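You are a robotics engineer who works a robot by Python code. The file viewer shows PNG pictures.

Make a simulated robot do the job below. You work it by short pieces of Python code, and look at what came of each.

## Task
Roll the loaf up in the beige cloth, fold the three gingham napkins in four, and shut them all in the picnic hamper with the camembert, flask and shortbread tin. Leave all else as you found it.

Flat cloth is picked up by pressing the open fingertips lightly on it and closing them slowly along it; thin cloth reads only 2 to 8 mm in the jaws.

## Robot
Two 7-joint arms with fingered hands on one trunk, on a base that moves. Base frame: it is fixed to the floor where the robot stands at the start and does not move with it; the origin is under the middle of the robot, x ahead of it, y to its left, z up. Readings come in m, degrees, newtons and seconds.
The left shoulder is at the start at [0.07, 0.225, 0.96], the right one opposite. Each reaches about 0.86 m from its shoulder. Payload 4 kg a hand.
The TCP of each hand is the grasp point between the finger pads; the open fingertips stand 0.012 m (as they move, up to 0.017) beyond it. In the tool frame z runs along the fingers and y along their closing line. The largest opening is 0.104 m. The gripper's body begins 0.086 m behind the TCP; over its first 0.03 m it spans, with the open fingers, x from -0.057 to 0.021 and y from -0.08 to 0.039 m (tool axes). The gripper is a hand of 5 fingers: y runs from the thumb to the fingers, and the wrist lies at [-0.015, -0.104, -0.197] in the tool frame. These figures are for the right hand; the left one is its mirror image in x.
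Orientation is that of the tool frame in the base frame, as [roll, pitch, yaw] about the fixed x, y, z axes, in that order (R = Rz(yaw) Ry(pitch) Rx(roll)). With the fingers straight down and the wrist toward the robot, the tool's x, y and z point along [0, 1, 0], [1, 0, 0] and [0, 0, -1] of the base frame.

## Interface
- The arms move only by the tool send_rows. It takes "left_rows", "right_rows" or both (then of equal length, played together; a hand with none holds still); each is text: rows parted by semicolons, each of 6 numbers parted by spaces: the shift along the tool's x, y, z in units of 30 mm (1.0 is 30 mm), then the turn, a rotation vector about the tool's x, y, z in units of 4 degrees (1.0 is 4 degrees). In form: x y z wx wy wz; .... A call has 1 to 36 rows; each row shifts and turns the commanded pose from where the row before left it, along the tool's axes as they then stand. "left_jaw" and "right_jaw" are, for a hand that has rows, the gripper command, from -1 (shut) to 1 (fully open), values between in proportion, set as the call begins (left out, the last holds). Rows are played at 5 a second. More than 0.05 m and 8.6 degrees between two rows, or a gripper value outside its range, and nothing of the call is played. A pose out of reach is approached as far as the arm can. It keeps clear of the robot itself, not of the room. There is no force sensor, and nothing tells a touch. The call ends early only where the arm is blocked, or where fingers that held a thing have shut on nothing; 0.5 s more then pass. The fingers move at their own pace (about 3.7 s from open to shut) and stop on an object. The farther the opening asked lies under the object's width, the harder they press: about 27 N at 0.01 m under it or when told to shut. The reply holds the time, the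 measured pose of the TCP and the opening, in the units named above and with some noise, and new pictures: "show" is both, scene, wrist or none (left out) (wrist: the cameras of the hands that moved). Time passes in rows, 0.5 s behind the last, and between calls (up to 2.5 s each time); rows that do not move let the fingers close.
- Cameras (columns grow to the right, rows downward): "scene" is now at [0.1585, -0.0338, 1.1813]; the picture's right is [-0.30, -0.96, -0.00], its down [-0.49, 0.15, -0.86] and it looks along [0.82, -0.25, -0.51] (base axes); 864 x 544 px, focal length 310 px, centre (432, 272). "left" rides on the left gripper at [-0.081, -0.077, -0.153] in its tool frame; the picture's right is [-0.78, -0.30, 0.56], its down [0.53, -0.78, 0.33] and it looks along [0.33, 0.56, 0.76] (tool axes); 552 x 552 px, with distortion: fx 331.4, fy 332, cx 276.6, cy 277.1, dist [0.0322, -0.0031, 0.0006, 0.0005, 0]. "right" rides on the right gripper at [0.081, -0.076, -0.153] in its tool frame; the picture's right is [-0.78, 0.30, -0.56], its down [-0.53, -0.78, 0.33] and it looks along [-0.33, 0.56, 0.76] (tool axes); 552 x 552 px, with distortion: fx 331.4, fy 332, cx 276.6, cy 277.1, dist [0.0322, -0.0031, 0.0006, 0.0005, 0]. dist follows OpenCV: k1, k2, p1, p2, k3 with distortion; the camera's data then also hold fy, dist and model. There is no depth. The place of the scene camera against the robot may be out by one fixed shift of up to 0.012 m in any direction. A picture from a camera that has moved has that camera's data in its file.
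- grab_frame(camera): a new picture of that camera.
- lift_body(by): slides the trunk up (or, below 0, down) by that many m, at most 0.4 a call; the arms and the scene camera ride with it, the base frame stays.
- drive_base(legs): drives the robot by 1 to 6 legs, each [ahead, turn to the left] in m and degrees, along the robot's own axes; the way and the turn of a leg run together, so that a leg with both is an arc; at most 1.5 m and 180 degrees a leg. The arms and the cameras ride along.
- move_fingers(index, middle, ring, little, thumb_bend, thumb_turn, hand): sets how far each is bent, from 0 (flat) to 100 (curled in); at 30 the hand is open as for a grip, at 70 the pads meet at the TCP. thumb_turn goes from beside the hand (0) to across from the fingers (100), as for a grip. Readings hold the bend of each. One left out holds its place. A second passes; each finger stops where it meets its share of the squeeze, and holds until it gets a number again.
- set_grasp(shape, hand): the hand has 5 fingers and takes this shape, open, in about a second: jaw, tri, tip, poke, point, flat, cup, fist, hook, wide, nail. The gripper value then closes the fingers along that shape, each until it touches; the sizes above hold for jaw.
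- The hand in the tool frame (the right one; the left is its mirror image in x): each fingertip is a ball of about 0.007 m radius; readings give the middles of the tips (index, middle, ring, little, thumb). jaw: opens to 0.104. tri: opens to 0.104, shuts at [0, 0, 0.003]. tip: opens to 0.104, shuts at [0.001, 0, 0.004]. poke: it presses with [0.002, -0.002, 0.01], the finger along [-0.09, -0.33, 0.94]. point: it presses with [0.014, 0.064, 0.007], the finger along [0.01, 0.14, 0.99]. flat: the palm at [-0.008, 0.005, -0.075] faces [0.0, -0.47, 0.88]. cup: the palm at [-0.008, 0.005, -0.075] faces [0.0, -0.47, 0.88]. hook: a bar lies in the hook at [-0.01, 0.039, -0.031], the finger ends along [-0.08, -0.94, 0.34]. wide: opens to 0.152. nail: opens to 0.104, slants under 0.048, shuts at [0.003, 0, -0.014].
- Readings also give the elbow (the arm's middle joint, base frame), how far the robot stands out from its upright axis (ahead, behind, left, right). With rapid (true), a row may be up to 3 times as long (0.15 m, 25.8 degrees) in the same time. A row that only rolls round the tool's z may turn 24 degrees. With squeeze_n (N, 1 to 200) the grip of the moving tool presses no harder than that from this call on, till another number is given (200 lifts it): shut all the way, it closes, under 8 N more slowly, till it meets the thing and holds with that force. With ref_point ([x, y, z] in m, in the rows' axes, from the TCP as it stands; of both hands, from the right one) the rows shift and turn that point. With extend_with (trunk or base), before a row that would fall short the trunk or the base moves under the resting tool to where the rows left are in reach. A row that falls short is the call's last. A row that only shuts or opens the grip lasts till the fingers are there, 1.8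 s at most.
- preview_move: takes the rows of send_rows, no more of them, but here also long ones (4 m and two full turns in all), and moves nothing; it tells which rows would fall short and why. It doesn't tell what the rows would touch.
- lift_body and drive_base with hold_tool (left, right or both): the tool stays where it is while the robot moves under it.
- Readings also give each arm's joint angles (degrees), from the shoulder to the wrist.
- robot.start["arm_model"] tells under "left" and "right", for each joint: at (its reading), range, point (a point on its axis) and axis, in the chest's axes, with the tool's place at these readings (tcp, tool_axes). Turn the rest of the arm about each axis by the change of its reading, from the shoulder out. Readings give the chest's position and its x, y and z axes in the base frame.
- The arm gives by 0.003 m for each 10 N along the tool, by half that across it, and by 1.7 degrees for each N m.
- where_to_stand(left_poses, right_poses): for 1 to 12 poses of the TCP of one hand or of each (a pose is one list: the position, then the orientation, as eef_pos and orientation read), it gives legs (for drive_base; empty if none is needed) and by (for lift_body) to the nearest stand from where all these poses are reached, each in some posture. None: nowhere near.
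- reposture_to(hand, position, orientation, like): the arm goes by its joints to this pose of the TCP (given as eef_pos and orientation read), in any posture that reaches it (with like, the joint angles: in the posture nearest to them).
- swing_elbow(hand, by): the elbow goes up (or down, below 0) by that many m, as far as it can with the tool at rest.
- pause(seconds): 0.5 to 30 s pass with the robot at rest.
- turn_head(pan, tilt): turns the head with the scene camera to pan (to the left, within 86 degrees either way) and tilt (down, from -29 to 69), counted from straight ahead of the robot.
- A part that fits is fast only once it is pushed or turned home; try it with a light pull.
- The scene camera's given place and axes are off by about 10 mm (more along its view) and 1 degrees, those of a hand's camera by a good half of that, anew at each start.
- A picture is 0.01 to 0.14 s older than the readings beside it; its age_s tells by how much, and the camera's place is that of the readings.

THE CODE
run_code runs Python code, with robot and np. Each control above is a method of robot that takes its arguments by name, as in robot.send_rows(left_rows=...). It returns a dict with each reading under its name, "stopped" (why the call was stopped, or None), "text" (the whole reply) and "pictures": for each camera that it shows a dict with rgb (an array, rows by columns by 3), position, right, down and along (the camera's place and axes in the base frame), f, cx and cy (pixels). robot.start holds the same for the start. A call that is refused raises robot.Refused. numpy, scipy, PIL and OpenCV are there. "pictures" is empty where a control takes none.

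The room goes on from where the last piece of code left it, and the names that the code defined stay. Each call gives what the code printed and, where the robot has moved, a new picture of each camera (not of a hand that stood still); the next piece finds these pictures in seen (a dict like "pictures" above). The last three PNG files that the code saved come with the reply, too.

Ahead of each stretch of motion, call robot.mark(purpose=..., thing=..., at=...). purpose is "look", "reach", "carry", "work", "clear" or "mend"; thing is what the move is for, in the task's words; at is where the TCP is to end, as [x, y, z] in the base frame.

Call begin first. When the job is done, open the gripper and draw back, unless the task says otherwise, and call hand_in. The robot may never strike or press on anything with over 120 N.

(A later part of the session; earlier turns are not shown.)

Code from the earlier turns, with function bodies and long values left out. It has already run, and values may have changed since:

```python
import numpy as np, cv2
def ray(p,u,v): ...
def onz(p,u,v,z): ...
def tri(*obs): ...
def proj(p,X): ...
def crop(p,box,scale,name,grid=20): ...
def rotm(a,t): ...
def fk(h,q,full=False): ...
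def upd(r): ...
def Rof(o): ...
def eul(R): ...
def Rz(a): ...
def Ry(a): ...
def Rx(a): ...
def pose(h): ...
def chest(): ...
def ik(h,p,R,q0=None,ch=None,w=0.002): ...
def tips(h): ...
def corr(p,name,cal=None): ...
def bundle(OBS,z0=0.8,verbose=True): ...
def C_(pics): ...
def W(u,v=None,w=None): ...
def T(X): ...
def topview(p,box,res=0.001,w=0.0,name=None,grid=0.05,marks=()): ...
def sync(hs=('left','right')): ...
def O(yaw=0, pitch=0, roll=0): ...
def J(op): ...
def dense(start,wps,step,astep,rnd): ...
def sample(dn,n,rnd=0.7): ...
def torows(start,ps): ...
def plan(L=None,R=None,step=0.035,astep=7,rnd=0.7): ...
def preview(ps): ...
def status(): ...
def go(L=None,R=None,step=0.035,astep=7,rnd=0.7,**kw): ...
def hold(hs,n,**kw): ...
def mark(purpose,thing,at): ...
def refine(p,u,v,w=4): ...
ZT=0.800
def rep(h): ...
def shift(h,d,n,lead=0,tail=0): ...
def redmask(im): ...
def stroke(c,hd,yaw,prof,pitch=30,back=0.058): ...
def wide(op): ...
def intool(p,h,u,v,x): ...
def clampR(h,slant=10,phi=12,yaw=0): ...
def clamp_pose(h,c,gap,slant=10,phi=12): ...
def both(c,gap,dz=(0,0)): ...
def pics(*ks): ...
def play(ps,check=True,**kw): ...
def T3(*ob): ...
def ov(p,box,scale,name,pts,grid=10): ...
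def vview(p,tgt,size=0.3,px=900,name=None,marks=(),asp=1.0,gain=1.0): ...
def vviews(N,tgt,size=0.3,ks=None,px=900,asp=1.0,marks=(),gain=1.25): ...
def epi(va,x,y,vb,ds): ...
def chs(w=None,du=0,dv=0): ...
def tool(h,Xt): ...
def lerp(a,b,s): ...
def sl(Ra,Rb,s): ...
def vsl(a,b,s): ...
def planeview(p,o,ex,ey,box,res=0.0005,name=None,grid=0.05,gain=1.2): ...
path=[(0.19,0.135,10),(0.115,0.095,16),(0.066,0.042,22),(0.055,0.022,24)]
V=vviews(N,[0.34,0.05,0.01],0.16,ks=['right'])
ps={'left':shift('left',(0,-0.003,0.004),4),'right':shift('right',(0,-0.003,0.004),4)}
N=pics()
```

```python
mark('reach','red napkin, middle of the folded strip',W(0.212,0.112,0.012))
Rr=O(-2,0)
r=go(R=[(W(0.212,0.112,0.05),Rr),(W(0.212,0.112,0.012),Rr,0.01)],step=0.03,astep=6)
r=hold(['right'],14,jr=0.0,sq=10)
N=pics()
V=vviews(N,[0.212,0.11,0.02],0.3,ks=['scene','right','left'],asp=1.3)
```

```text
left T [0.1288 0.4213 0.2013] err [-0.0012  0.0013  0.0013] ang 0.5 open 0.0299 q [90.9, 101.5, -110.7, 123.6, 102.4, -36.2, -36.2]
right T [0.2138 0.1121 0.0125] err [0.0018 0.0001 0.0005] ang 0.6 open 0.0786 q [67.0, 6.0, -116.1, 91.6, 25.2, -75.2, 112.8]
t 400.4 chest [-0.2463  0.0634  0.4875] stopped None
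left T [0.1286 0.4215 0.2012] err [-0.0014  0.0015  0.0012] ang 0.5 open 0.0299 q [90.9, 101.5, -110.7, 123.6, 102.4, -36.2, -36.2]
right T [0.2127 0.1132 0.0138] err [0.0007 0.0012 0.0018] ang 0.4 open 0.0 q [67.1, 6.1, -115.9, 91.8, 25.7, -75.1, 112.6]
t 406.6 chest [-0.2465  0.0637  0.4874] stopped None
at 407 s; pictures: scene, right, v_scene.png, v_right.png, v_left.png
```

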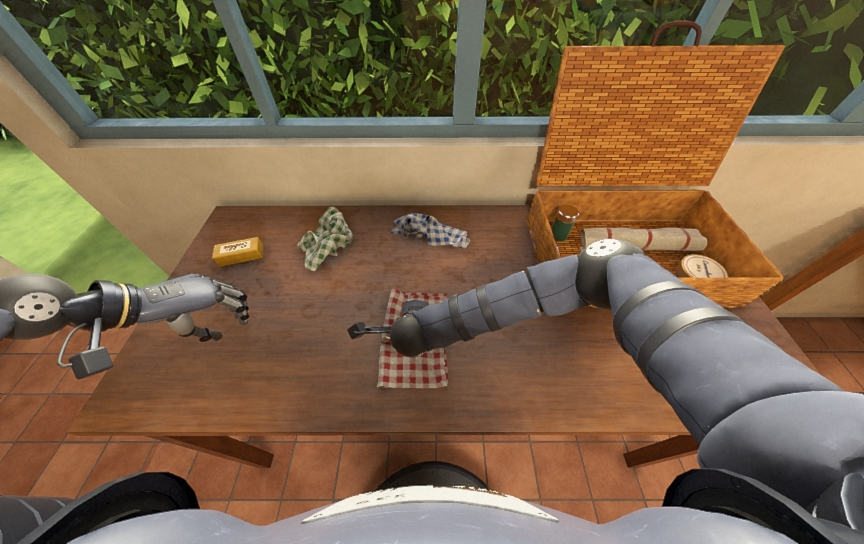

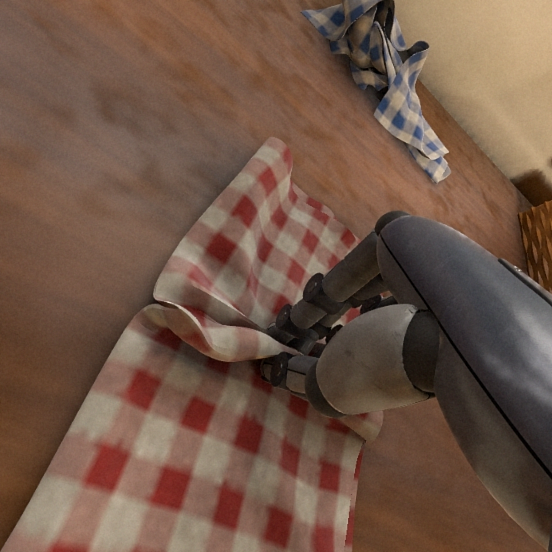

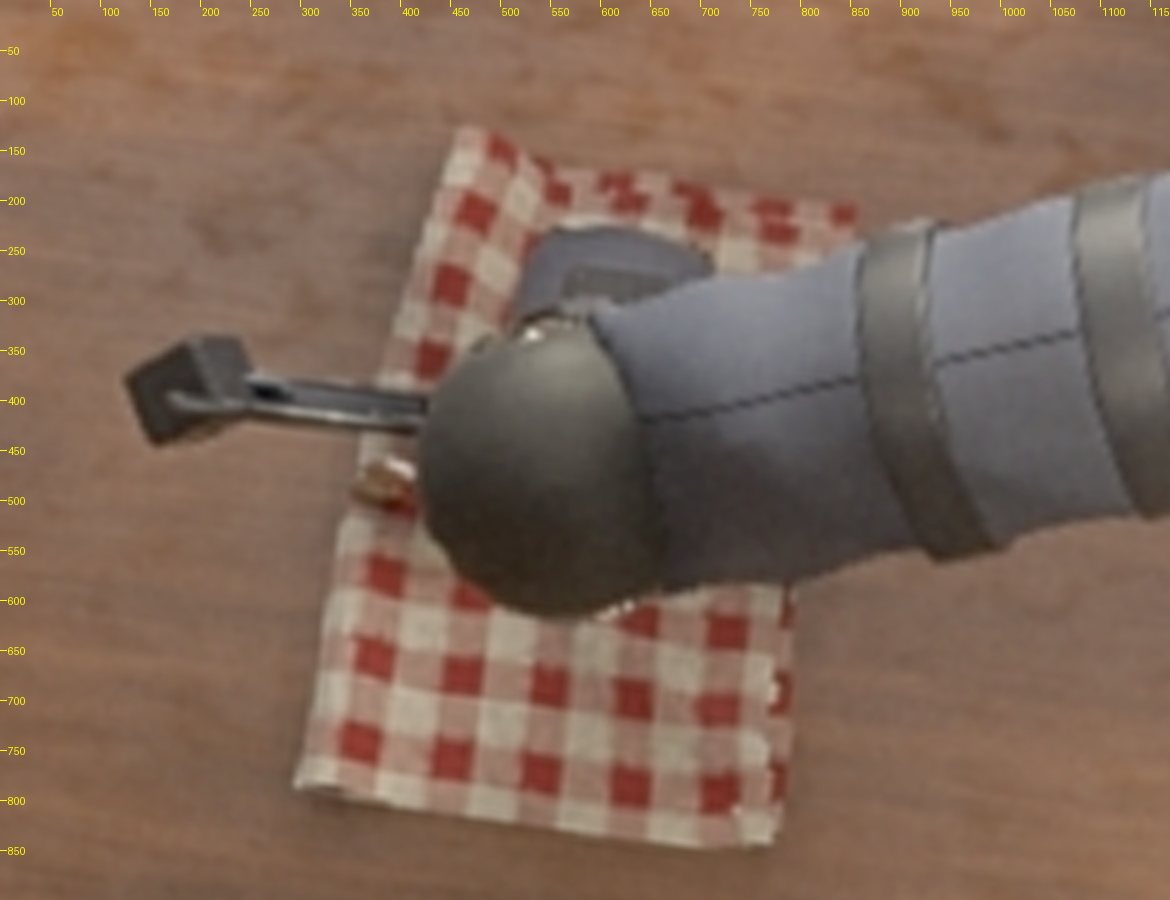

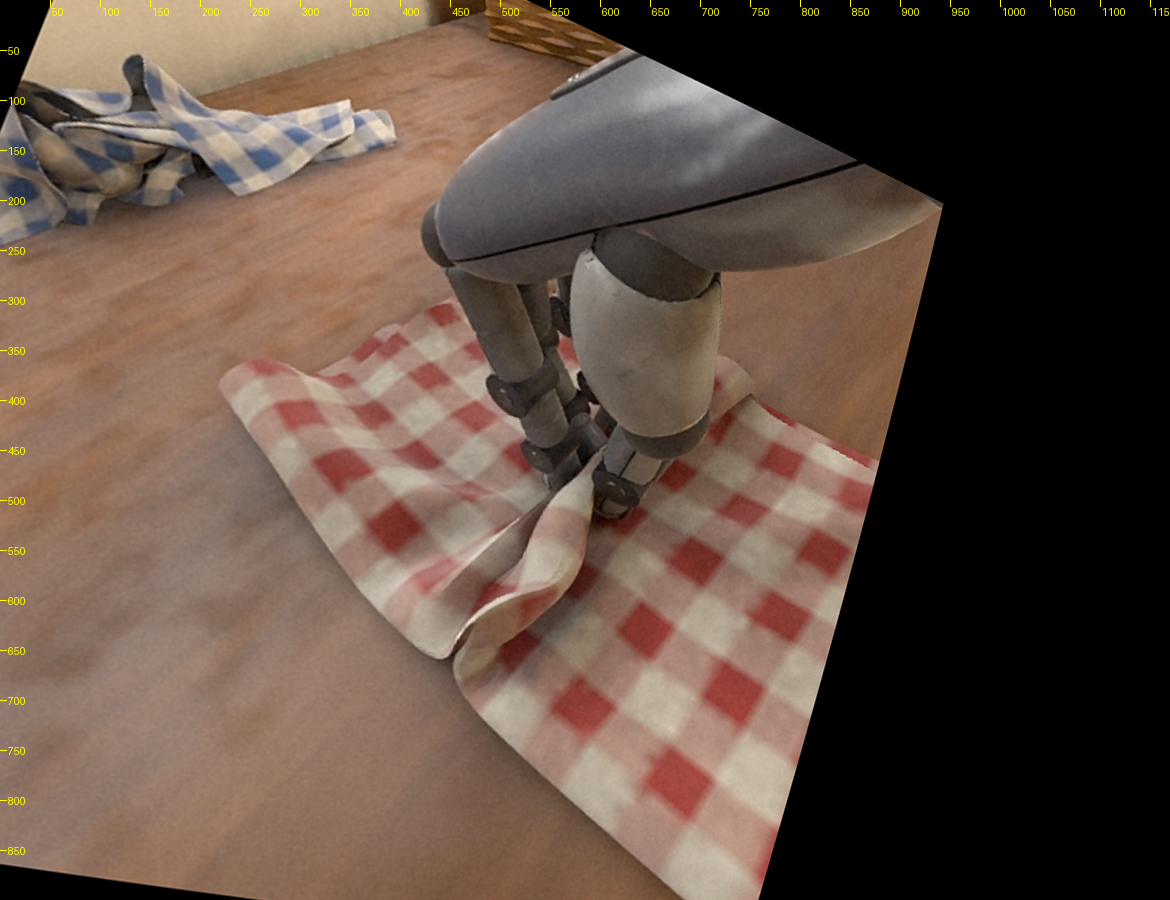

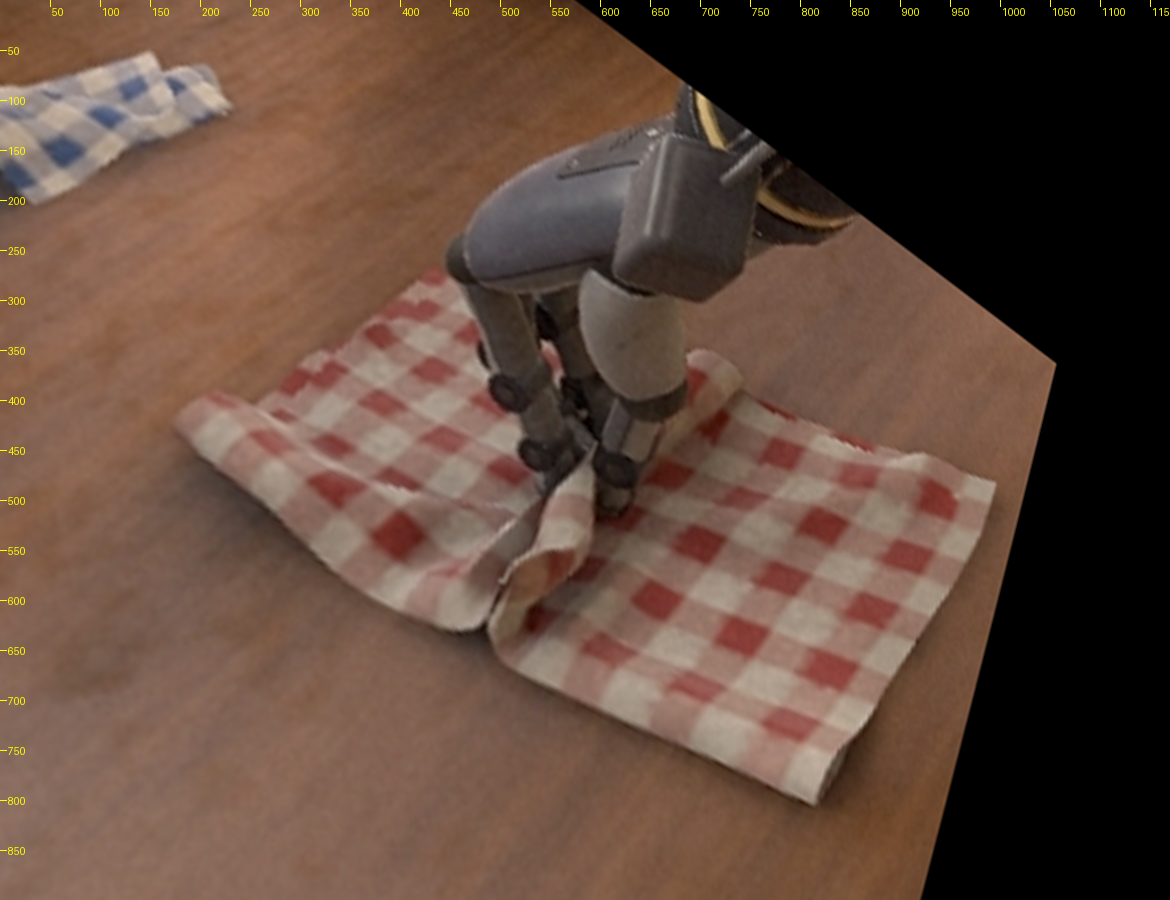

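```python
mark('work','red napkin: second fold, lift by the middle',W(0.212,0.112,0.17))
r=go(R=[(W(0.212,0.112,0.075),Rr)],step=0.012)
N=pics()
V=vviews(N,[0.212,0.11,0.04],0.3,ks=['scene','right','left'],asp=1.3)
```

```text
left T [0.1293 0.4214 0.201 ] err [-0.0007  0.0014  0.001 ] ang 0.5 open 0.0299 q [90.9, 101.5, -110.6, 123.6, 102.4, -36.2, -36.2]
right T [0.2131 0.1119 0.0741] err [ 0.0011 -0.0001 -0.0009] ang 0.4 open 0.0 q [72.9, 8.3, -112.0, 100.4, 30.8, -80.9, 110.9]
t 408.6 chest [-0.2456  0.0635  0.4873] stopped None
at 409 s; pictures: scene, right, v_scene.png, v_right.png, v_left.png
```

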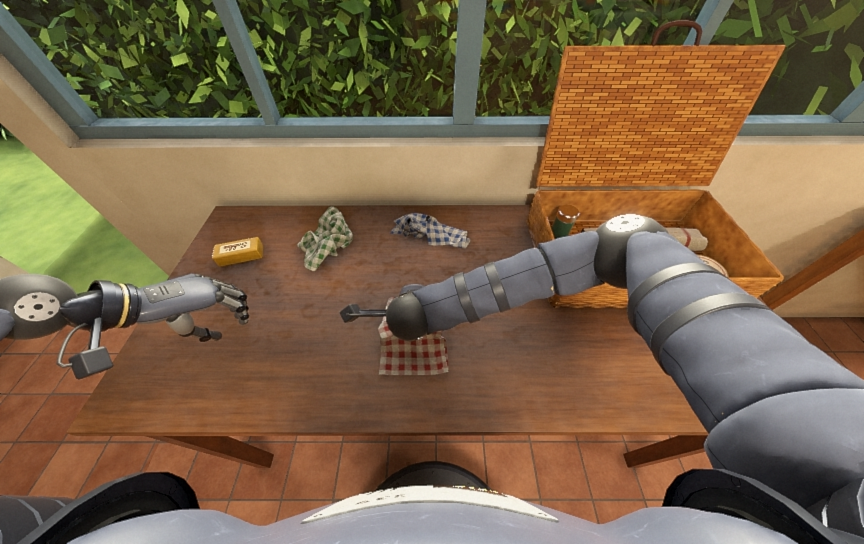

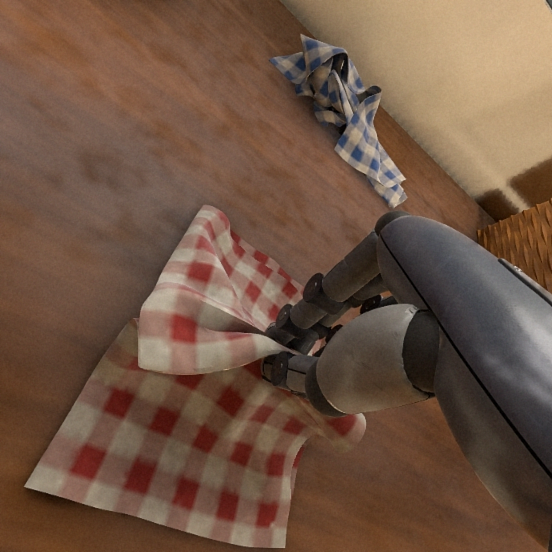

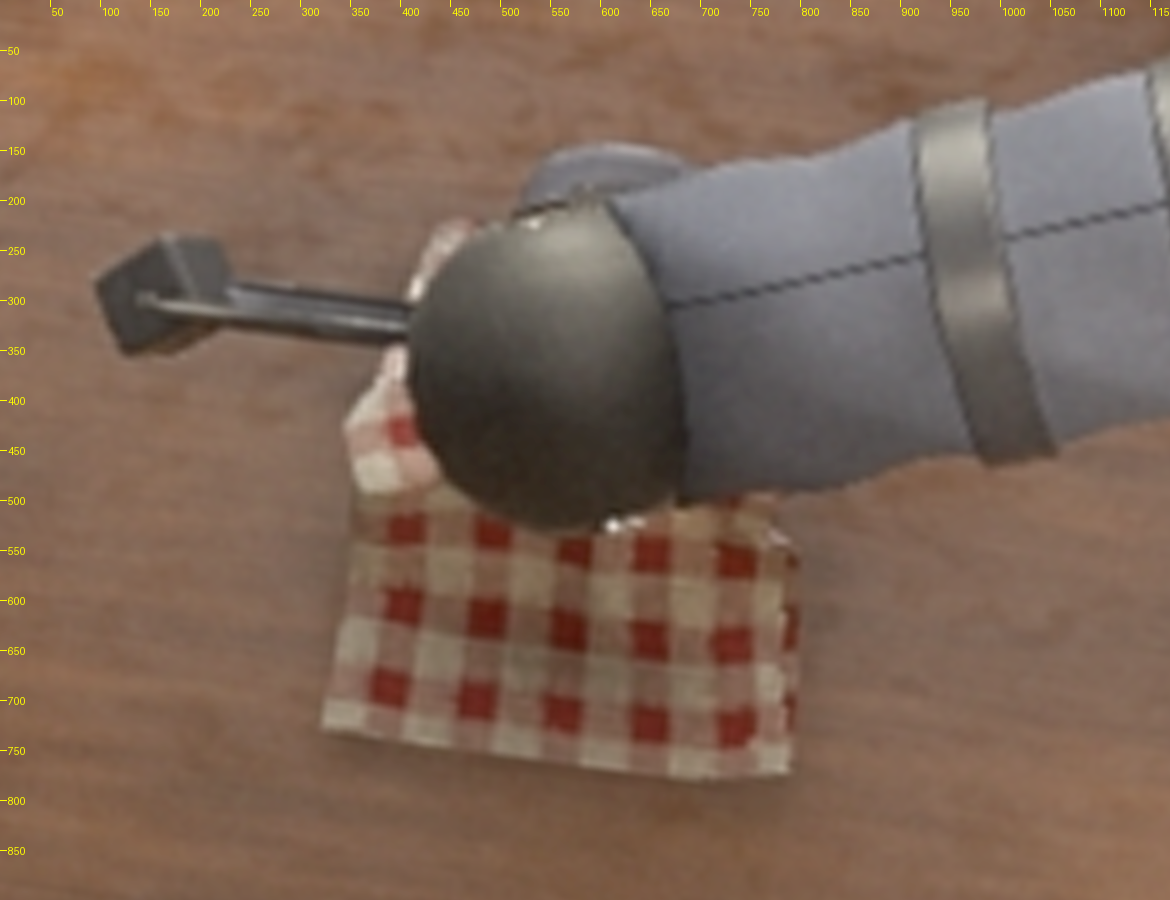

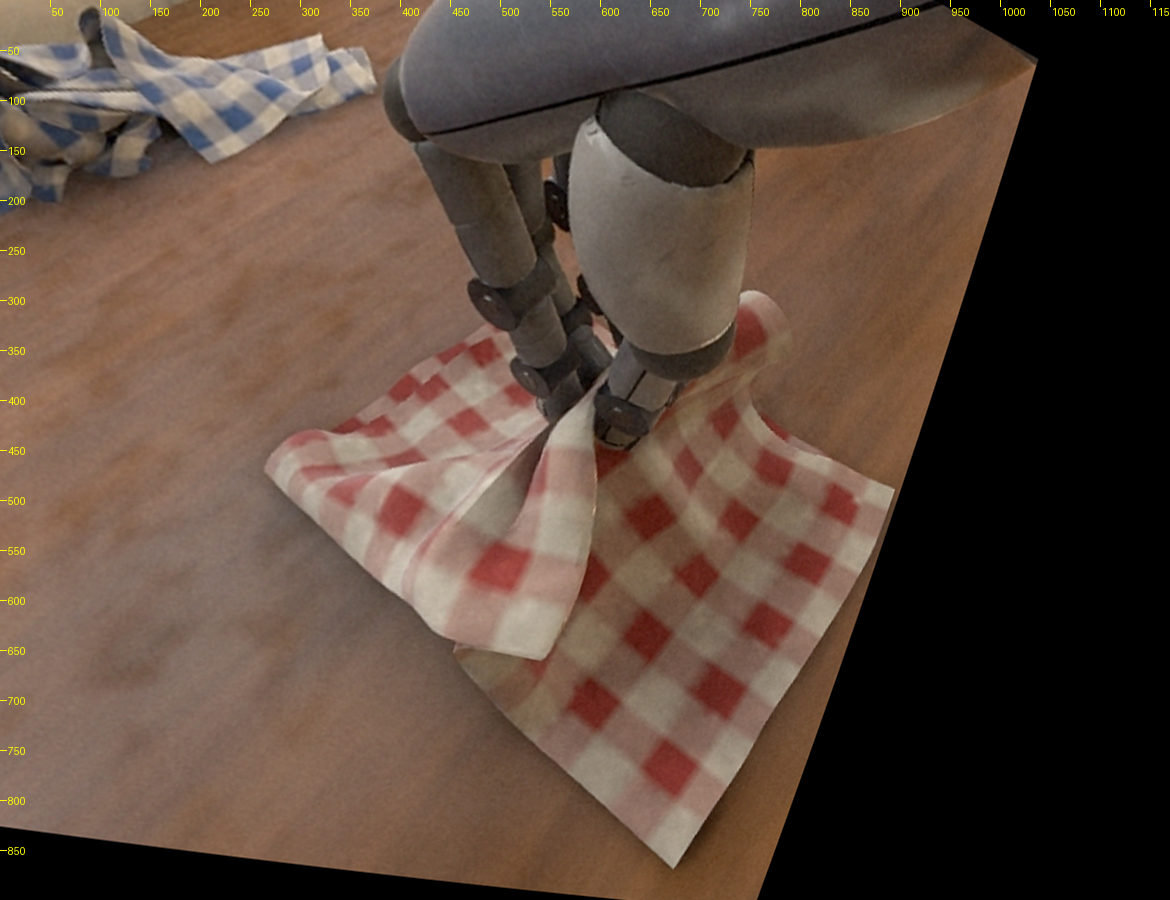

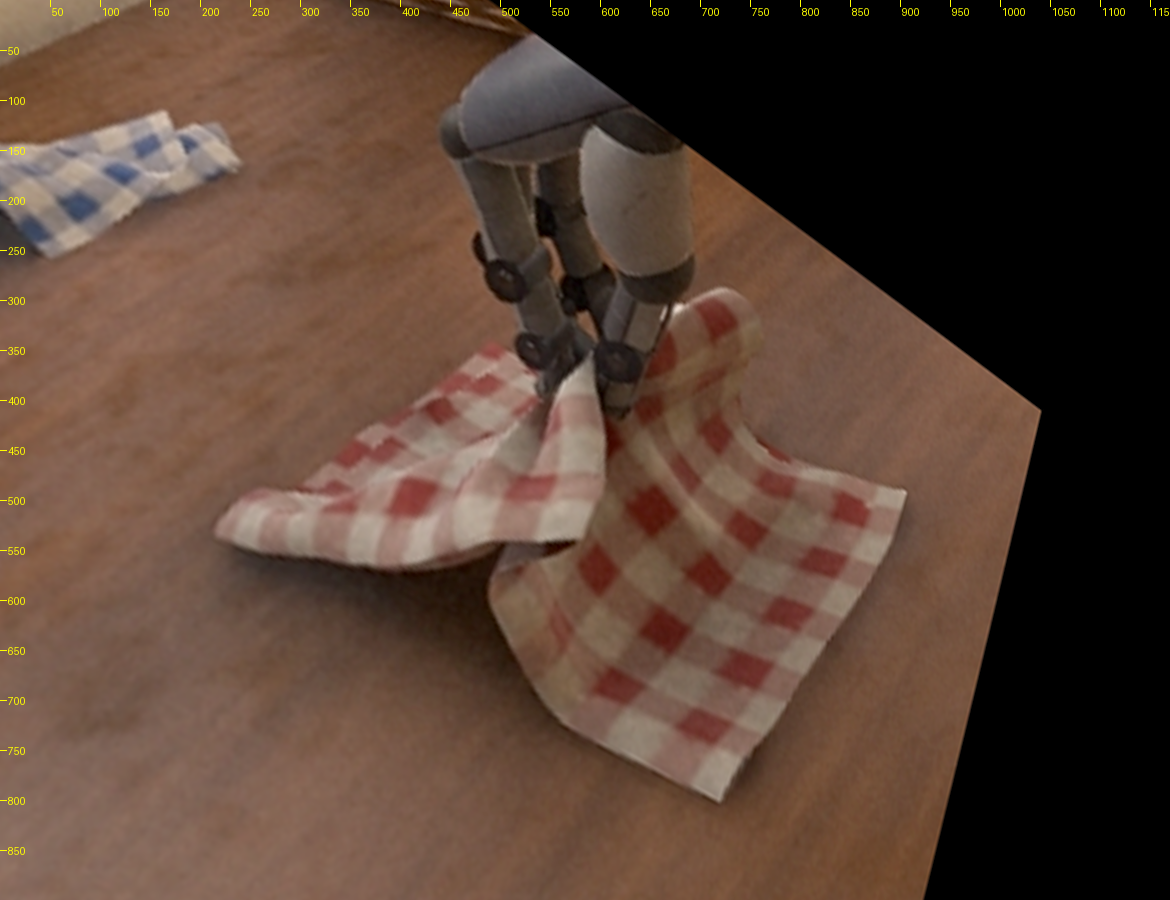

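```python
r=go(R=[(W(0.212,0.112,0.15),Rr,0.015),(W(0.24,0.03,0.22),O(25,0))],step=0.025,astep=5)
N=pics()
V=vviews(N,[0.24,0.03,0.15],0.3,ks=['scene','right','left'],asp=1.0)
```

```text
left T [0.1292 0.4214 0.2009] err [-0.0008  0.0014  0.0009] ang 0.5 open 0.0299 q [90.8, 101.4, -110.9, 123.5, 102.4, -35.9, -36.3]
right T [0.2404 0.03   0.2194] err [ 0.0004 -0.     -0.0006] ang 0.2 open 0.0 q [92.7, 33.4, -106.9, 119.0, 47.3, -61.5, 75.4]
t 411.4 chest [-0.2456  0.0633  0.4887] stopped None
at 412 s; pictures: scene, right, v_scene.png, v_right.png, v_left.png
```

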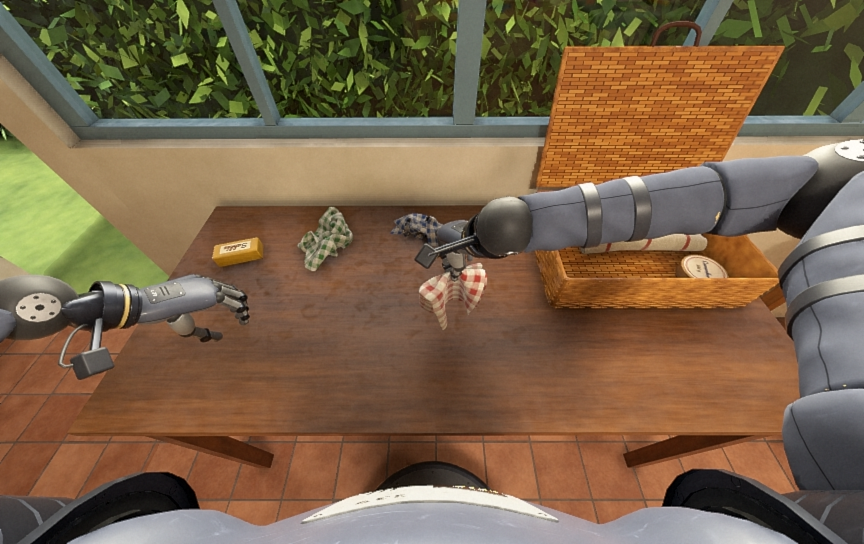

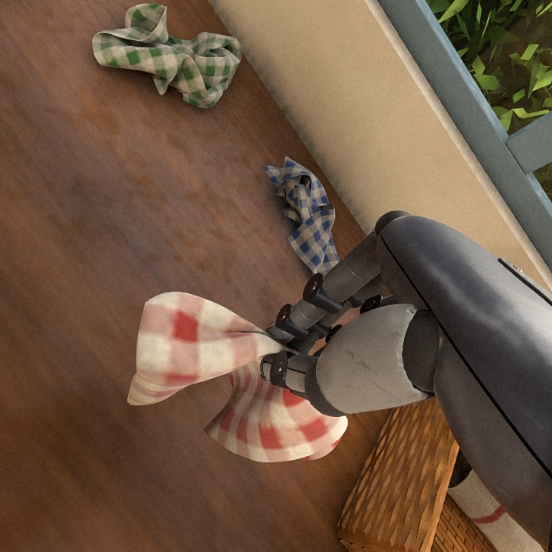

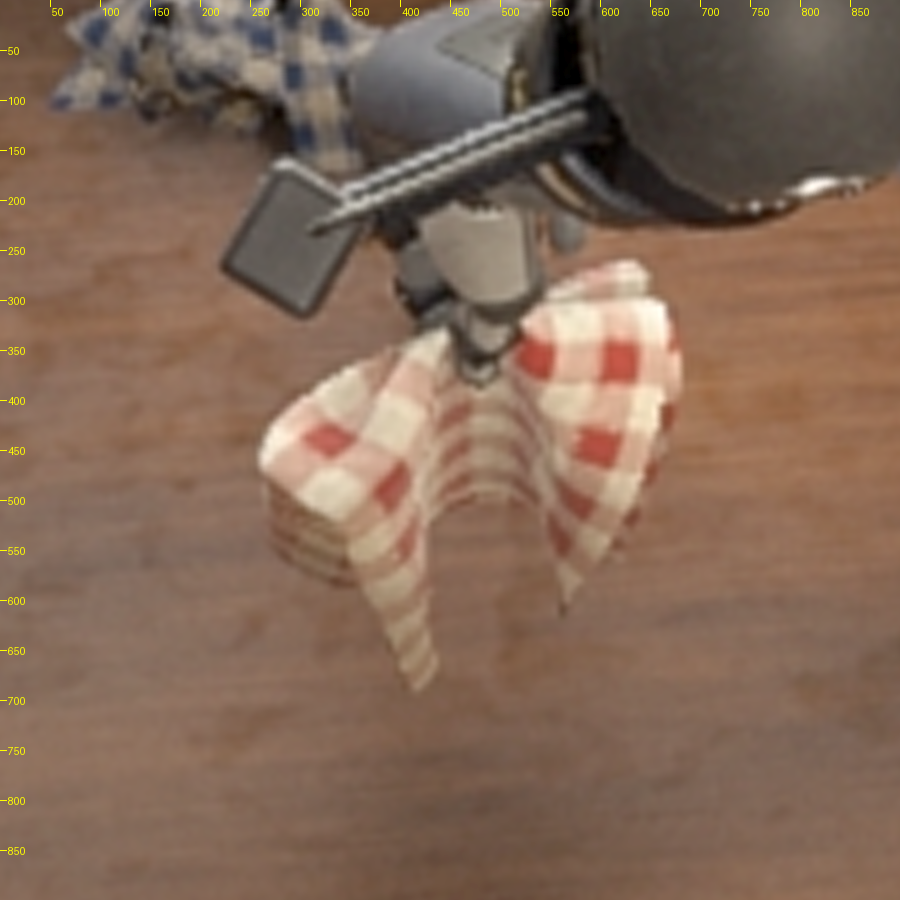

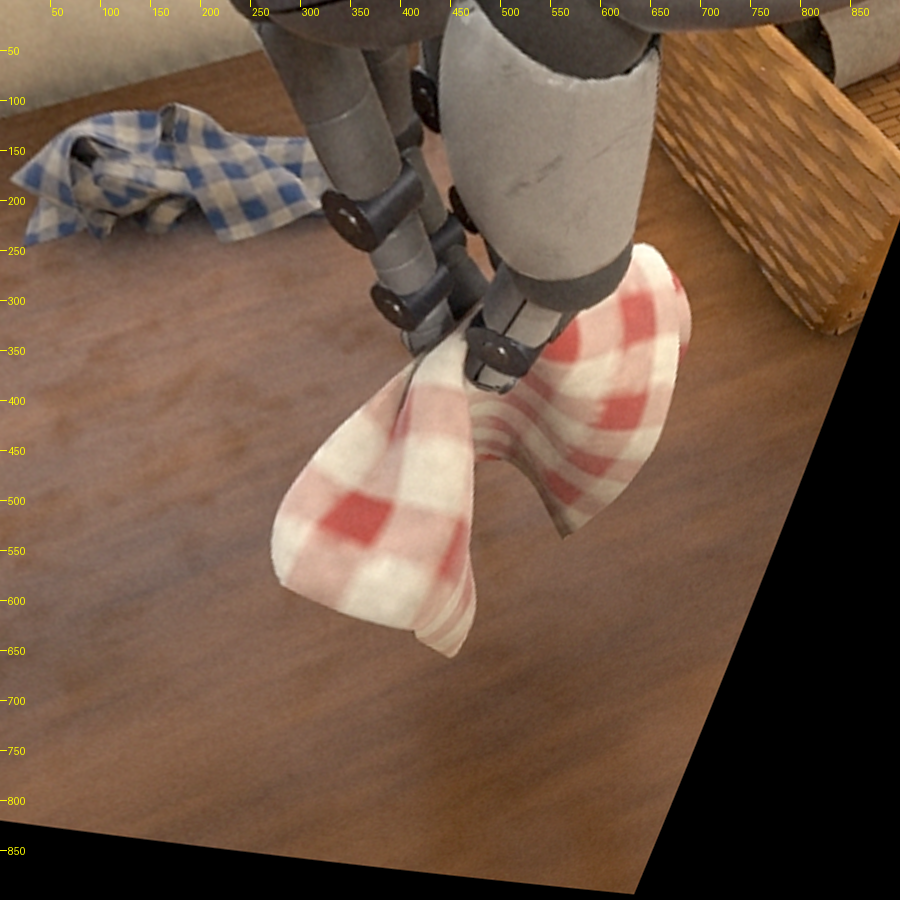

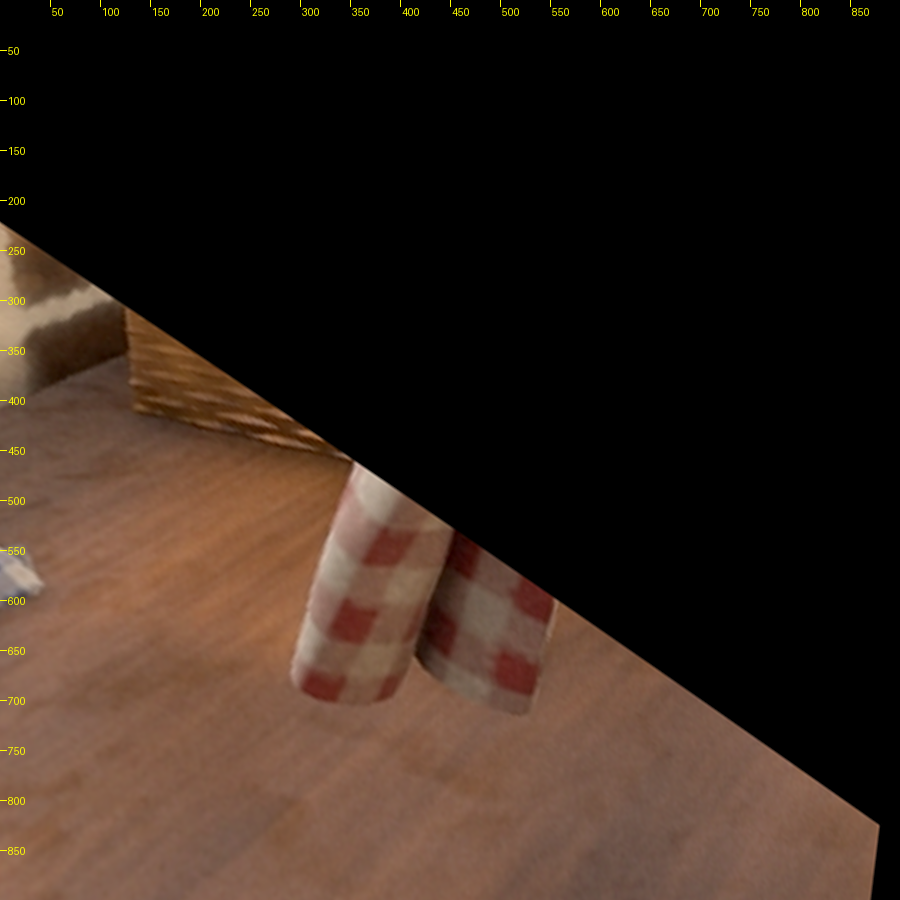

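```python
def hpath(u=0.385,dw=0.0):
    return [(W(0.33,-0.2,0.30),O(65,-10,-8)),(W(u,-0.45,0.28),O(88,-18,-16)),(W(u,-0.505,0.15+dw),O(90,-22,-18),0.025),
    (W(u,-0.45,0.10+dw),O(90,-24,-16),0.018),(W(u,-0.39,0.05+dw),O(90,-27,-12),0.018),(W(u,-0.357,0.03+dw),O(90,-28,-10),0.015)]
ps=plan(R=hpath(),step=0.04,astep=7);print(len(ps['right']));print(preview(ps))
q=None
for wp in hpath():
    a=ik('right',wp[0],wp[1],q);q=a[0];print(a[:3],T(a[3]).round(2))
```

```text
32
every row is in reach
right fingertips at the last pose, as now bent (base frame): [[0.989, -1.413, 0.825], [1.004, -1.408, 0.826], [1.019, -1.406, 0.832], [1.031, -1.397, 0.845], [0.995, -1.426, 0.833]]
(array([ 89.1,  56.1, -84.6,  91.8,  97.3, -67.7, -33.4]), 0.0, 0.0) [ 0.03 -0.42  0.49]
(array([  86.8,   52.5,  -79.9,   41.5,  104.6,  -83.8, -107.1]), 0.0, 0.0) [ 0.04 -0.41  0.48]
(array([  75.8,   38.8,  -78.9,    7.2,  108.5,  -76.1, -135.7]), 0.0009, 0.3) [ 0.09 -0.35  0.43]
(array([  69.4,   45.1,  -81.8,   32.2,  105.8,  -65.8, -117.6]), 0.0, 0.0) [ 0.06 -0.38  0.4 ]
(array([  66.5,   39.9,  -86. ,   36.2,  101.1,  -60.5, -105.5]), 0.0, 0.0) [ 0.07 -0.36  0.38]
(array([  65.7,   36.2,  -87.9,   36.1,   99.1,  -59.3, -100. ]), 0.0, 0.0) [ 0.08 -0.34  0.38]
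at 414 s; pictures: scene
```

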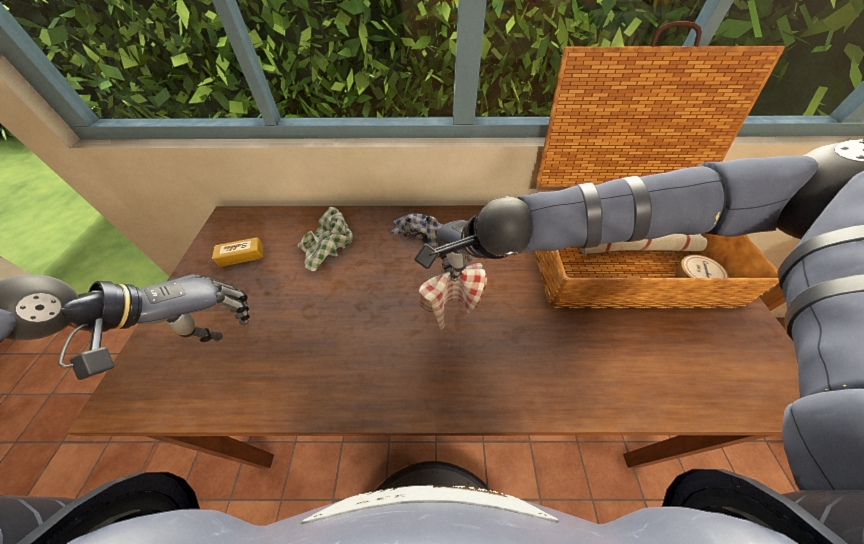

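```python
mark('carry','red napkin into the hamper',W(0.385,-0.357,0.03))
hp=hpath()
r=go(R=hp[:3],step=0.04,astep=7)
N=pics()
V=vviews(N,[0.385,-0.48,0.05],0.35,ks=['scene','right'],asp=1.3)
```

```text
Traceback (most recent call last):
  File "code132", line 3, in <module>
    r=go(R=hp[:3],step=0.04,astep=7)
  File "code14", line 71, in go
    def go(L=None,R=None,step=0.035,astep=7,rnd=0.7,**kw): return play(plan(L,R,step,astep,rnd),**kw)
                                                                  ~~~~^^^^^^^^^^^^^^^^^^^^^^^^^^^^^^^
  File "code98", line 8, in play
    if not t.startswith('every row is in reach'): raise RuntimeError('preview: '+t[:600])
                                                  ^^^^^^^^^^^^^^^^^^^^^^^^^^^^^^^^^^^^^^^
RuntimeError: preview: right hand would fall short: row 21 (row 21: the arm is stretched; short by 0.005 m and 0.0 degrees; the last pose is in reach with the trunk moved by -0.05 m; with extend_with the robot looks for a place from which the rows are in reach)
right fingertips at the last pose, as now bent (base frame): [[1.003, -1.56, 0.945], [1.018, -1.555, 0.949], [1.032, -1.552, 0.957], [1.042, -1.544, 0.972], [1.01, -1.574, 0.952]]
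at 414 s; pictures: scene
```

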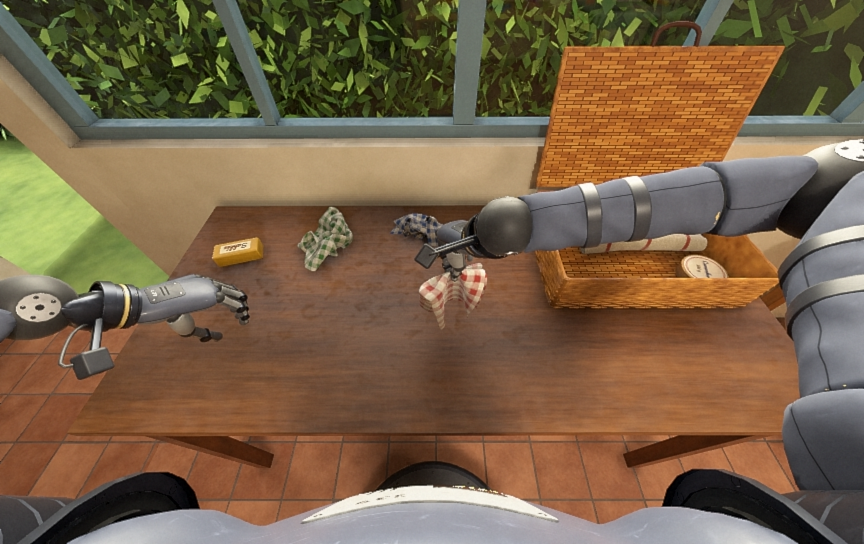

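```python
def hpath(u=0.385,dw=0.0):
    return [(W(0.33,-0.2,0.30),O(65,-10,-8)),(W(u,-0.45,0.28),O(88,-18,-16)),(W(u,-0.495,0.16+dw),O(90,-24,-20),0.025),
    (W(u,-0.445,0.10+dw),O(90,-25,-16),0.018),(W(u,-0.39,0.05+dw),O(90,-27,-12),0.018),(W(u,-0.357,0.03+dw),O(90,-28,-10),0.015)]
hp=hpath()
r=go(R=hp[:3],step=0.04,astep=7)
N=pics()
V=vviews(N,[0.385,-0.48,0.05],0.35,ks=['scene','right'],asp=1.3)
```

```text
left T [0.129  0.4214 0.2011] err [-0.001   0.0014  0.0011] ang 0.5 open 0.0299 q [90.9, 101.5, -110.7, 123.6, 102.4, -36.1, -36.2]
right T [ 0.3871 -0.4946  0.1599] err [ 0.0021  0.0004 -0.0001] ang 0.2 open 0.0 q [80.1, 49.2, -98.4, 30.7, 121.1, -66.9, -125.9]
t 418.2 chest [-0.2459  0.0635  0.4878] stopped None
at 419 s; pictures: scene, right, v_scene.png, v_right.png
```

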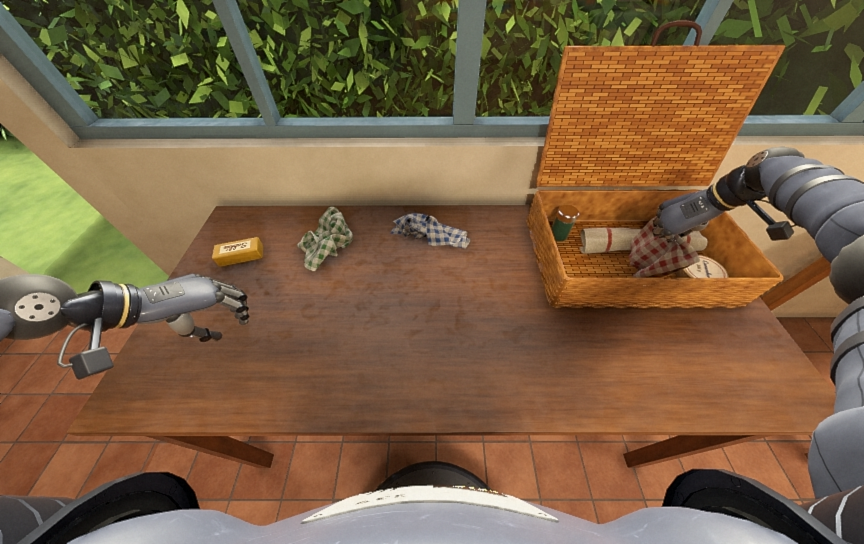

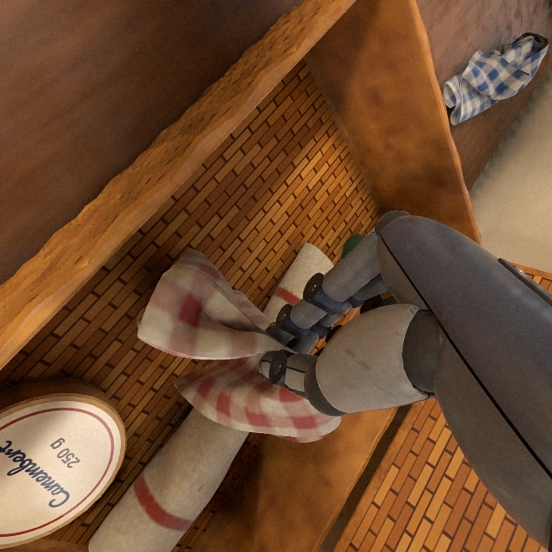

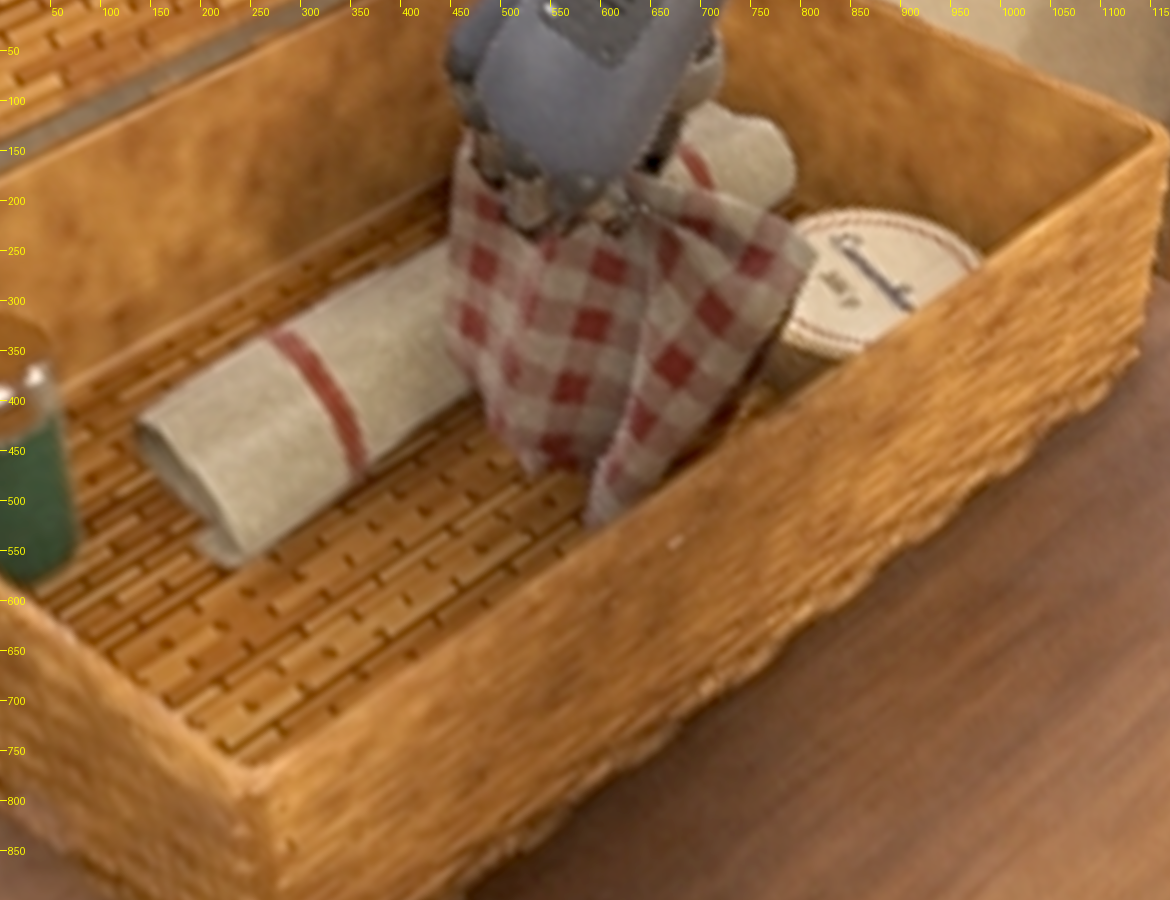

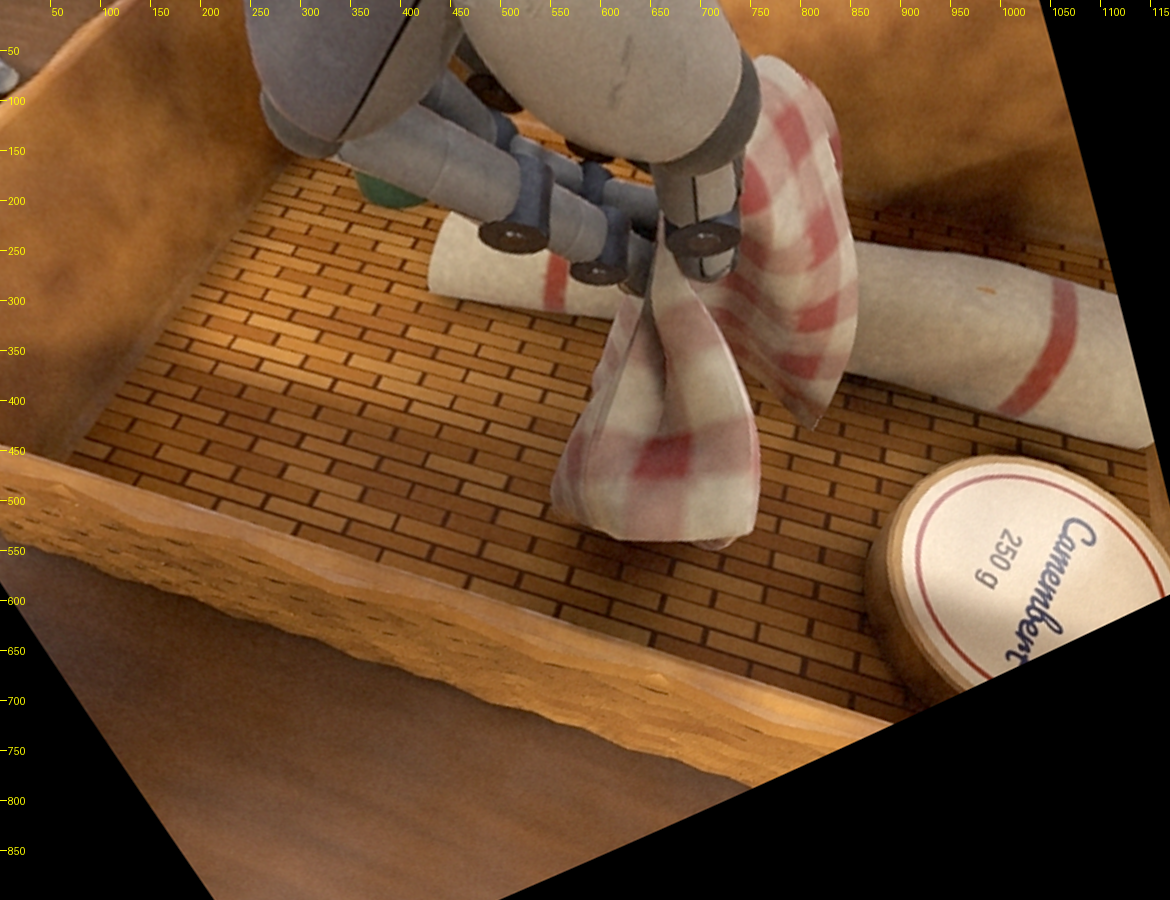

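```python
r=go(R=[(W(0.385,-0.48,0.135),O(90,-24,-19),0.015)]+hp[3:],step=0.018,astep=4)
N=pics()
V=vviews(N,[0.385,-0.40,0.02],0.3,ks=['scene','right'],asp=1.3)
```

```text
left T [0.1293 0.4213 0.201 ] err [-0.0007  0.0013  0.001 ] ang 0.5 open 0.0299 q [90.8, 101.5, -110.8, 123.6, 102.4, -36.1, -36.2]
right T [ 0.3867 -0.3562  0.0296] err [ 0.0017  0.0008 -0.0004] ang 0.2 open 0.0 q [71.1, 35.3, -105.0, 35.4, 114.1, -55.1, -102.1]
t 422.2 chest [-0.2456  0.0634  0.488 ] stopped None
at 422 s; pictures: scene, right, v_scene.png, v_right.png
```

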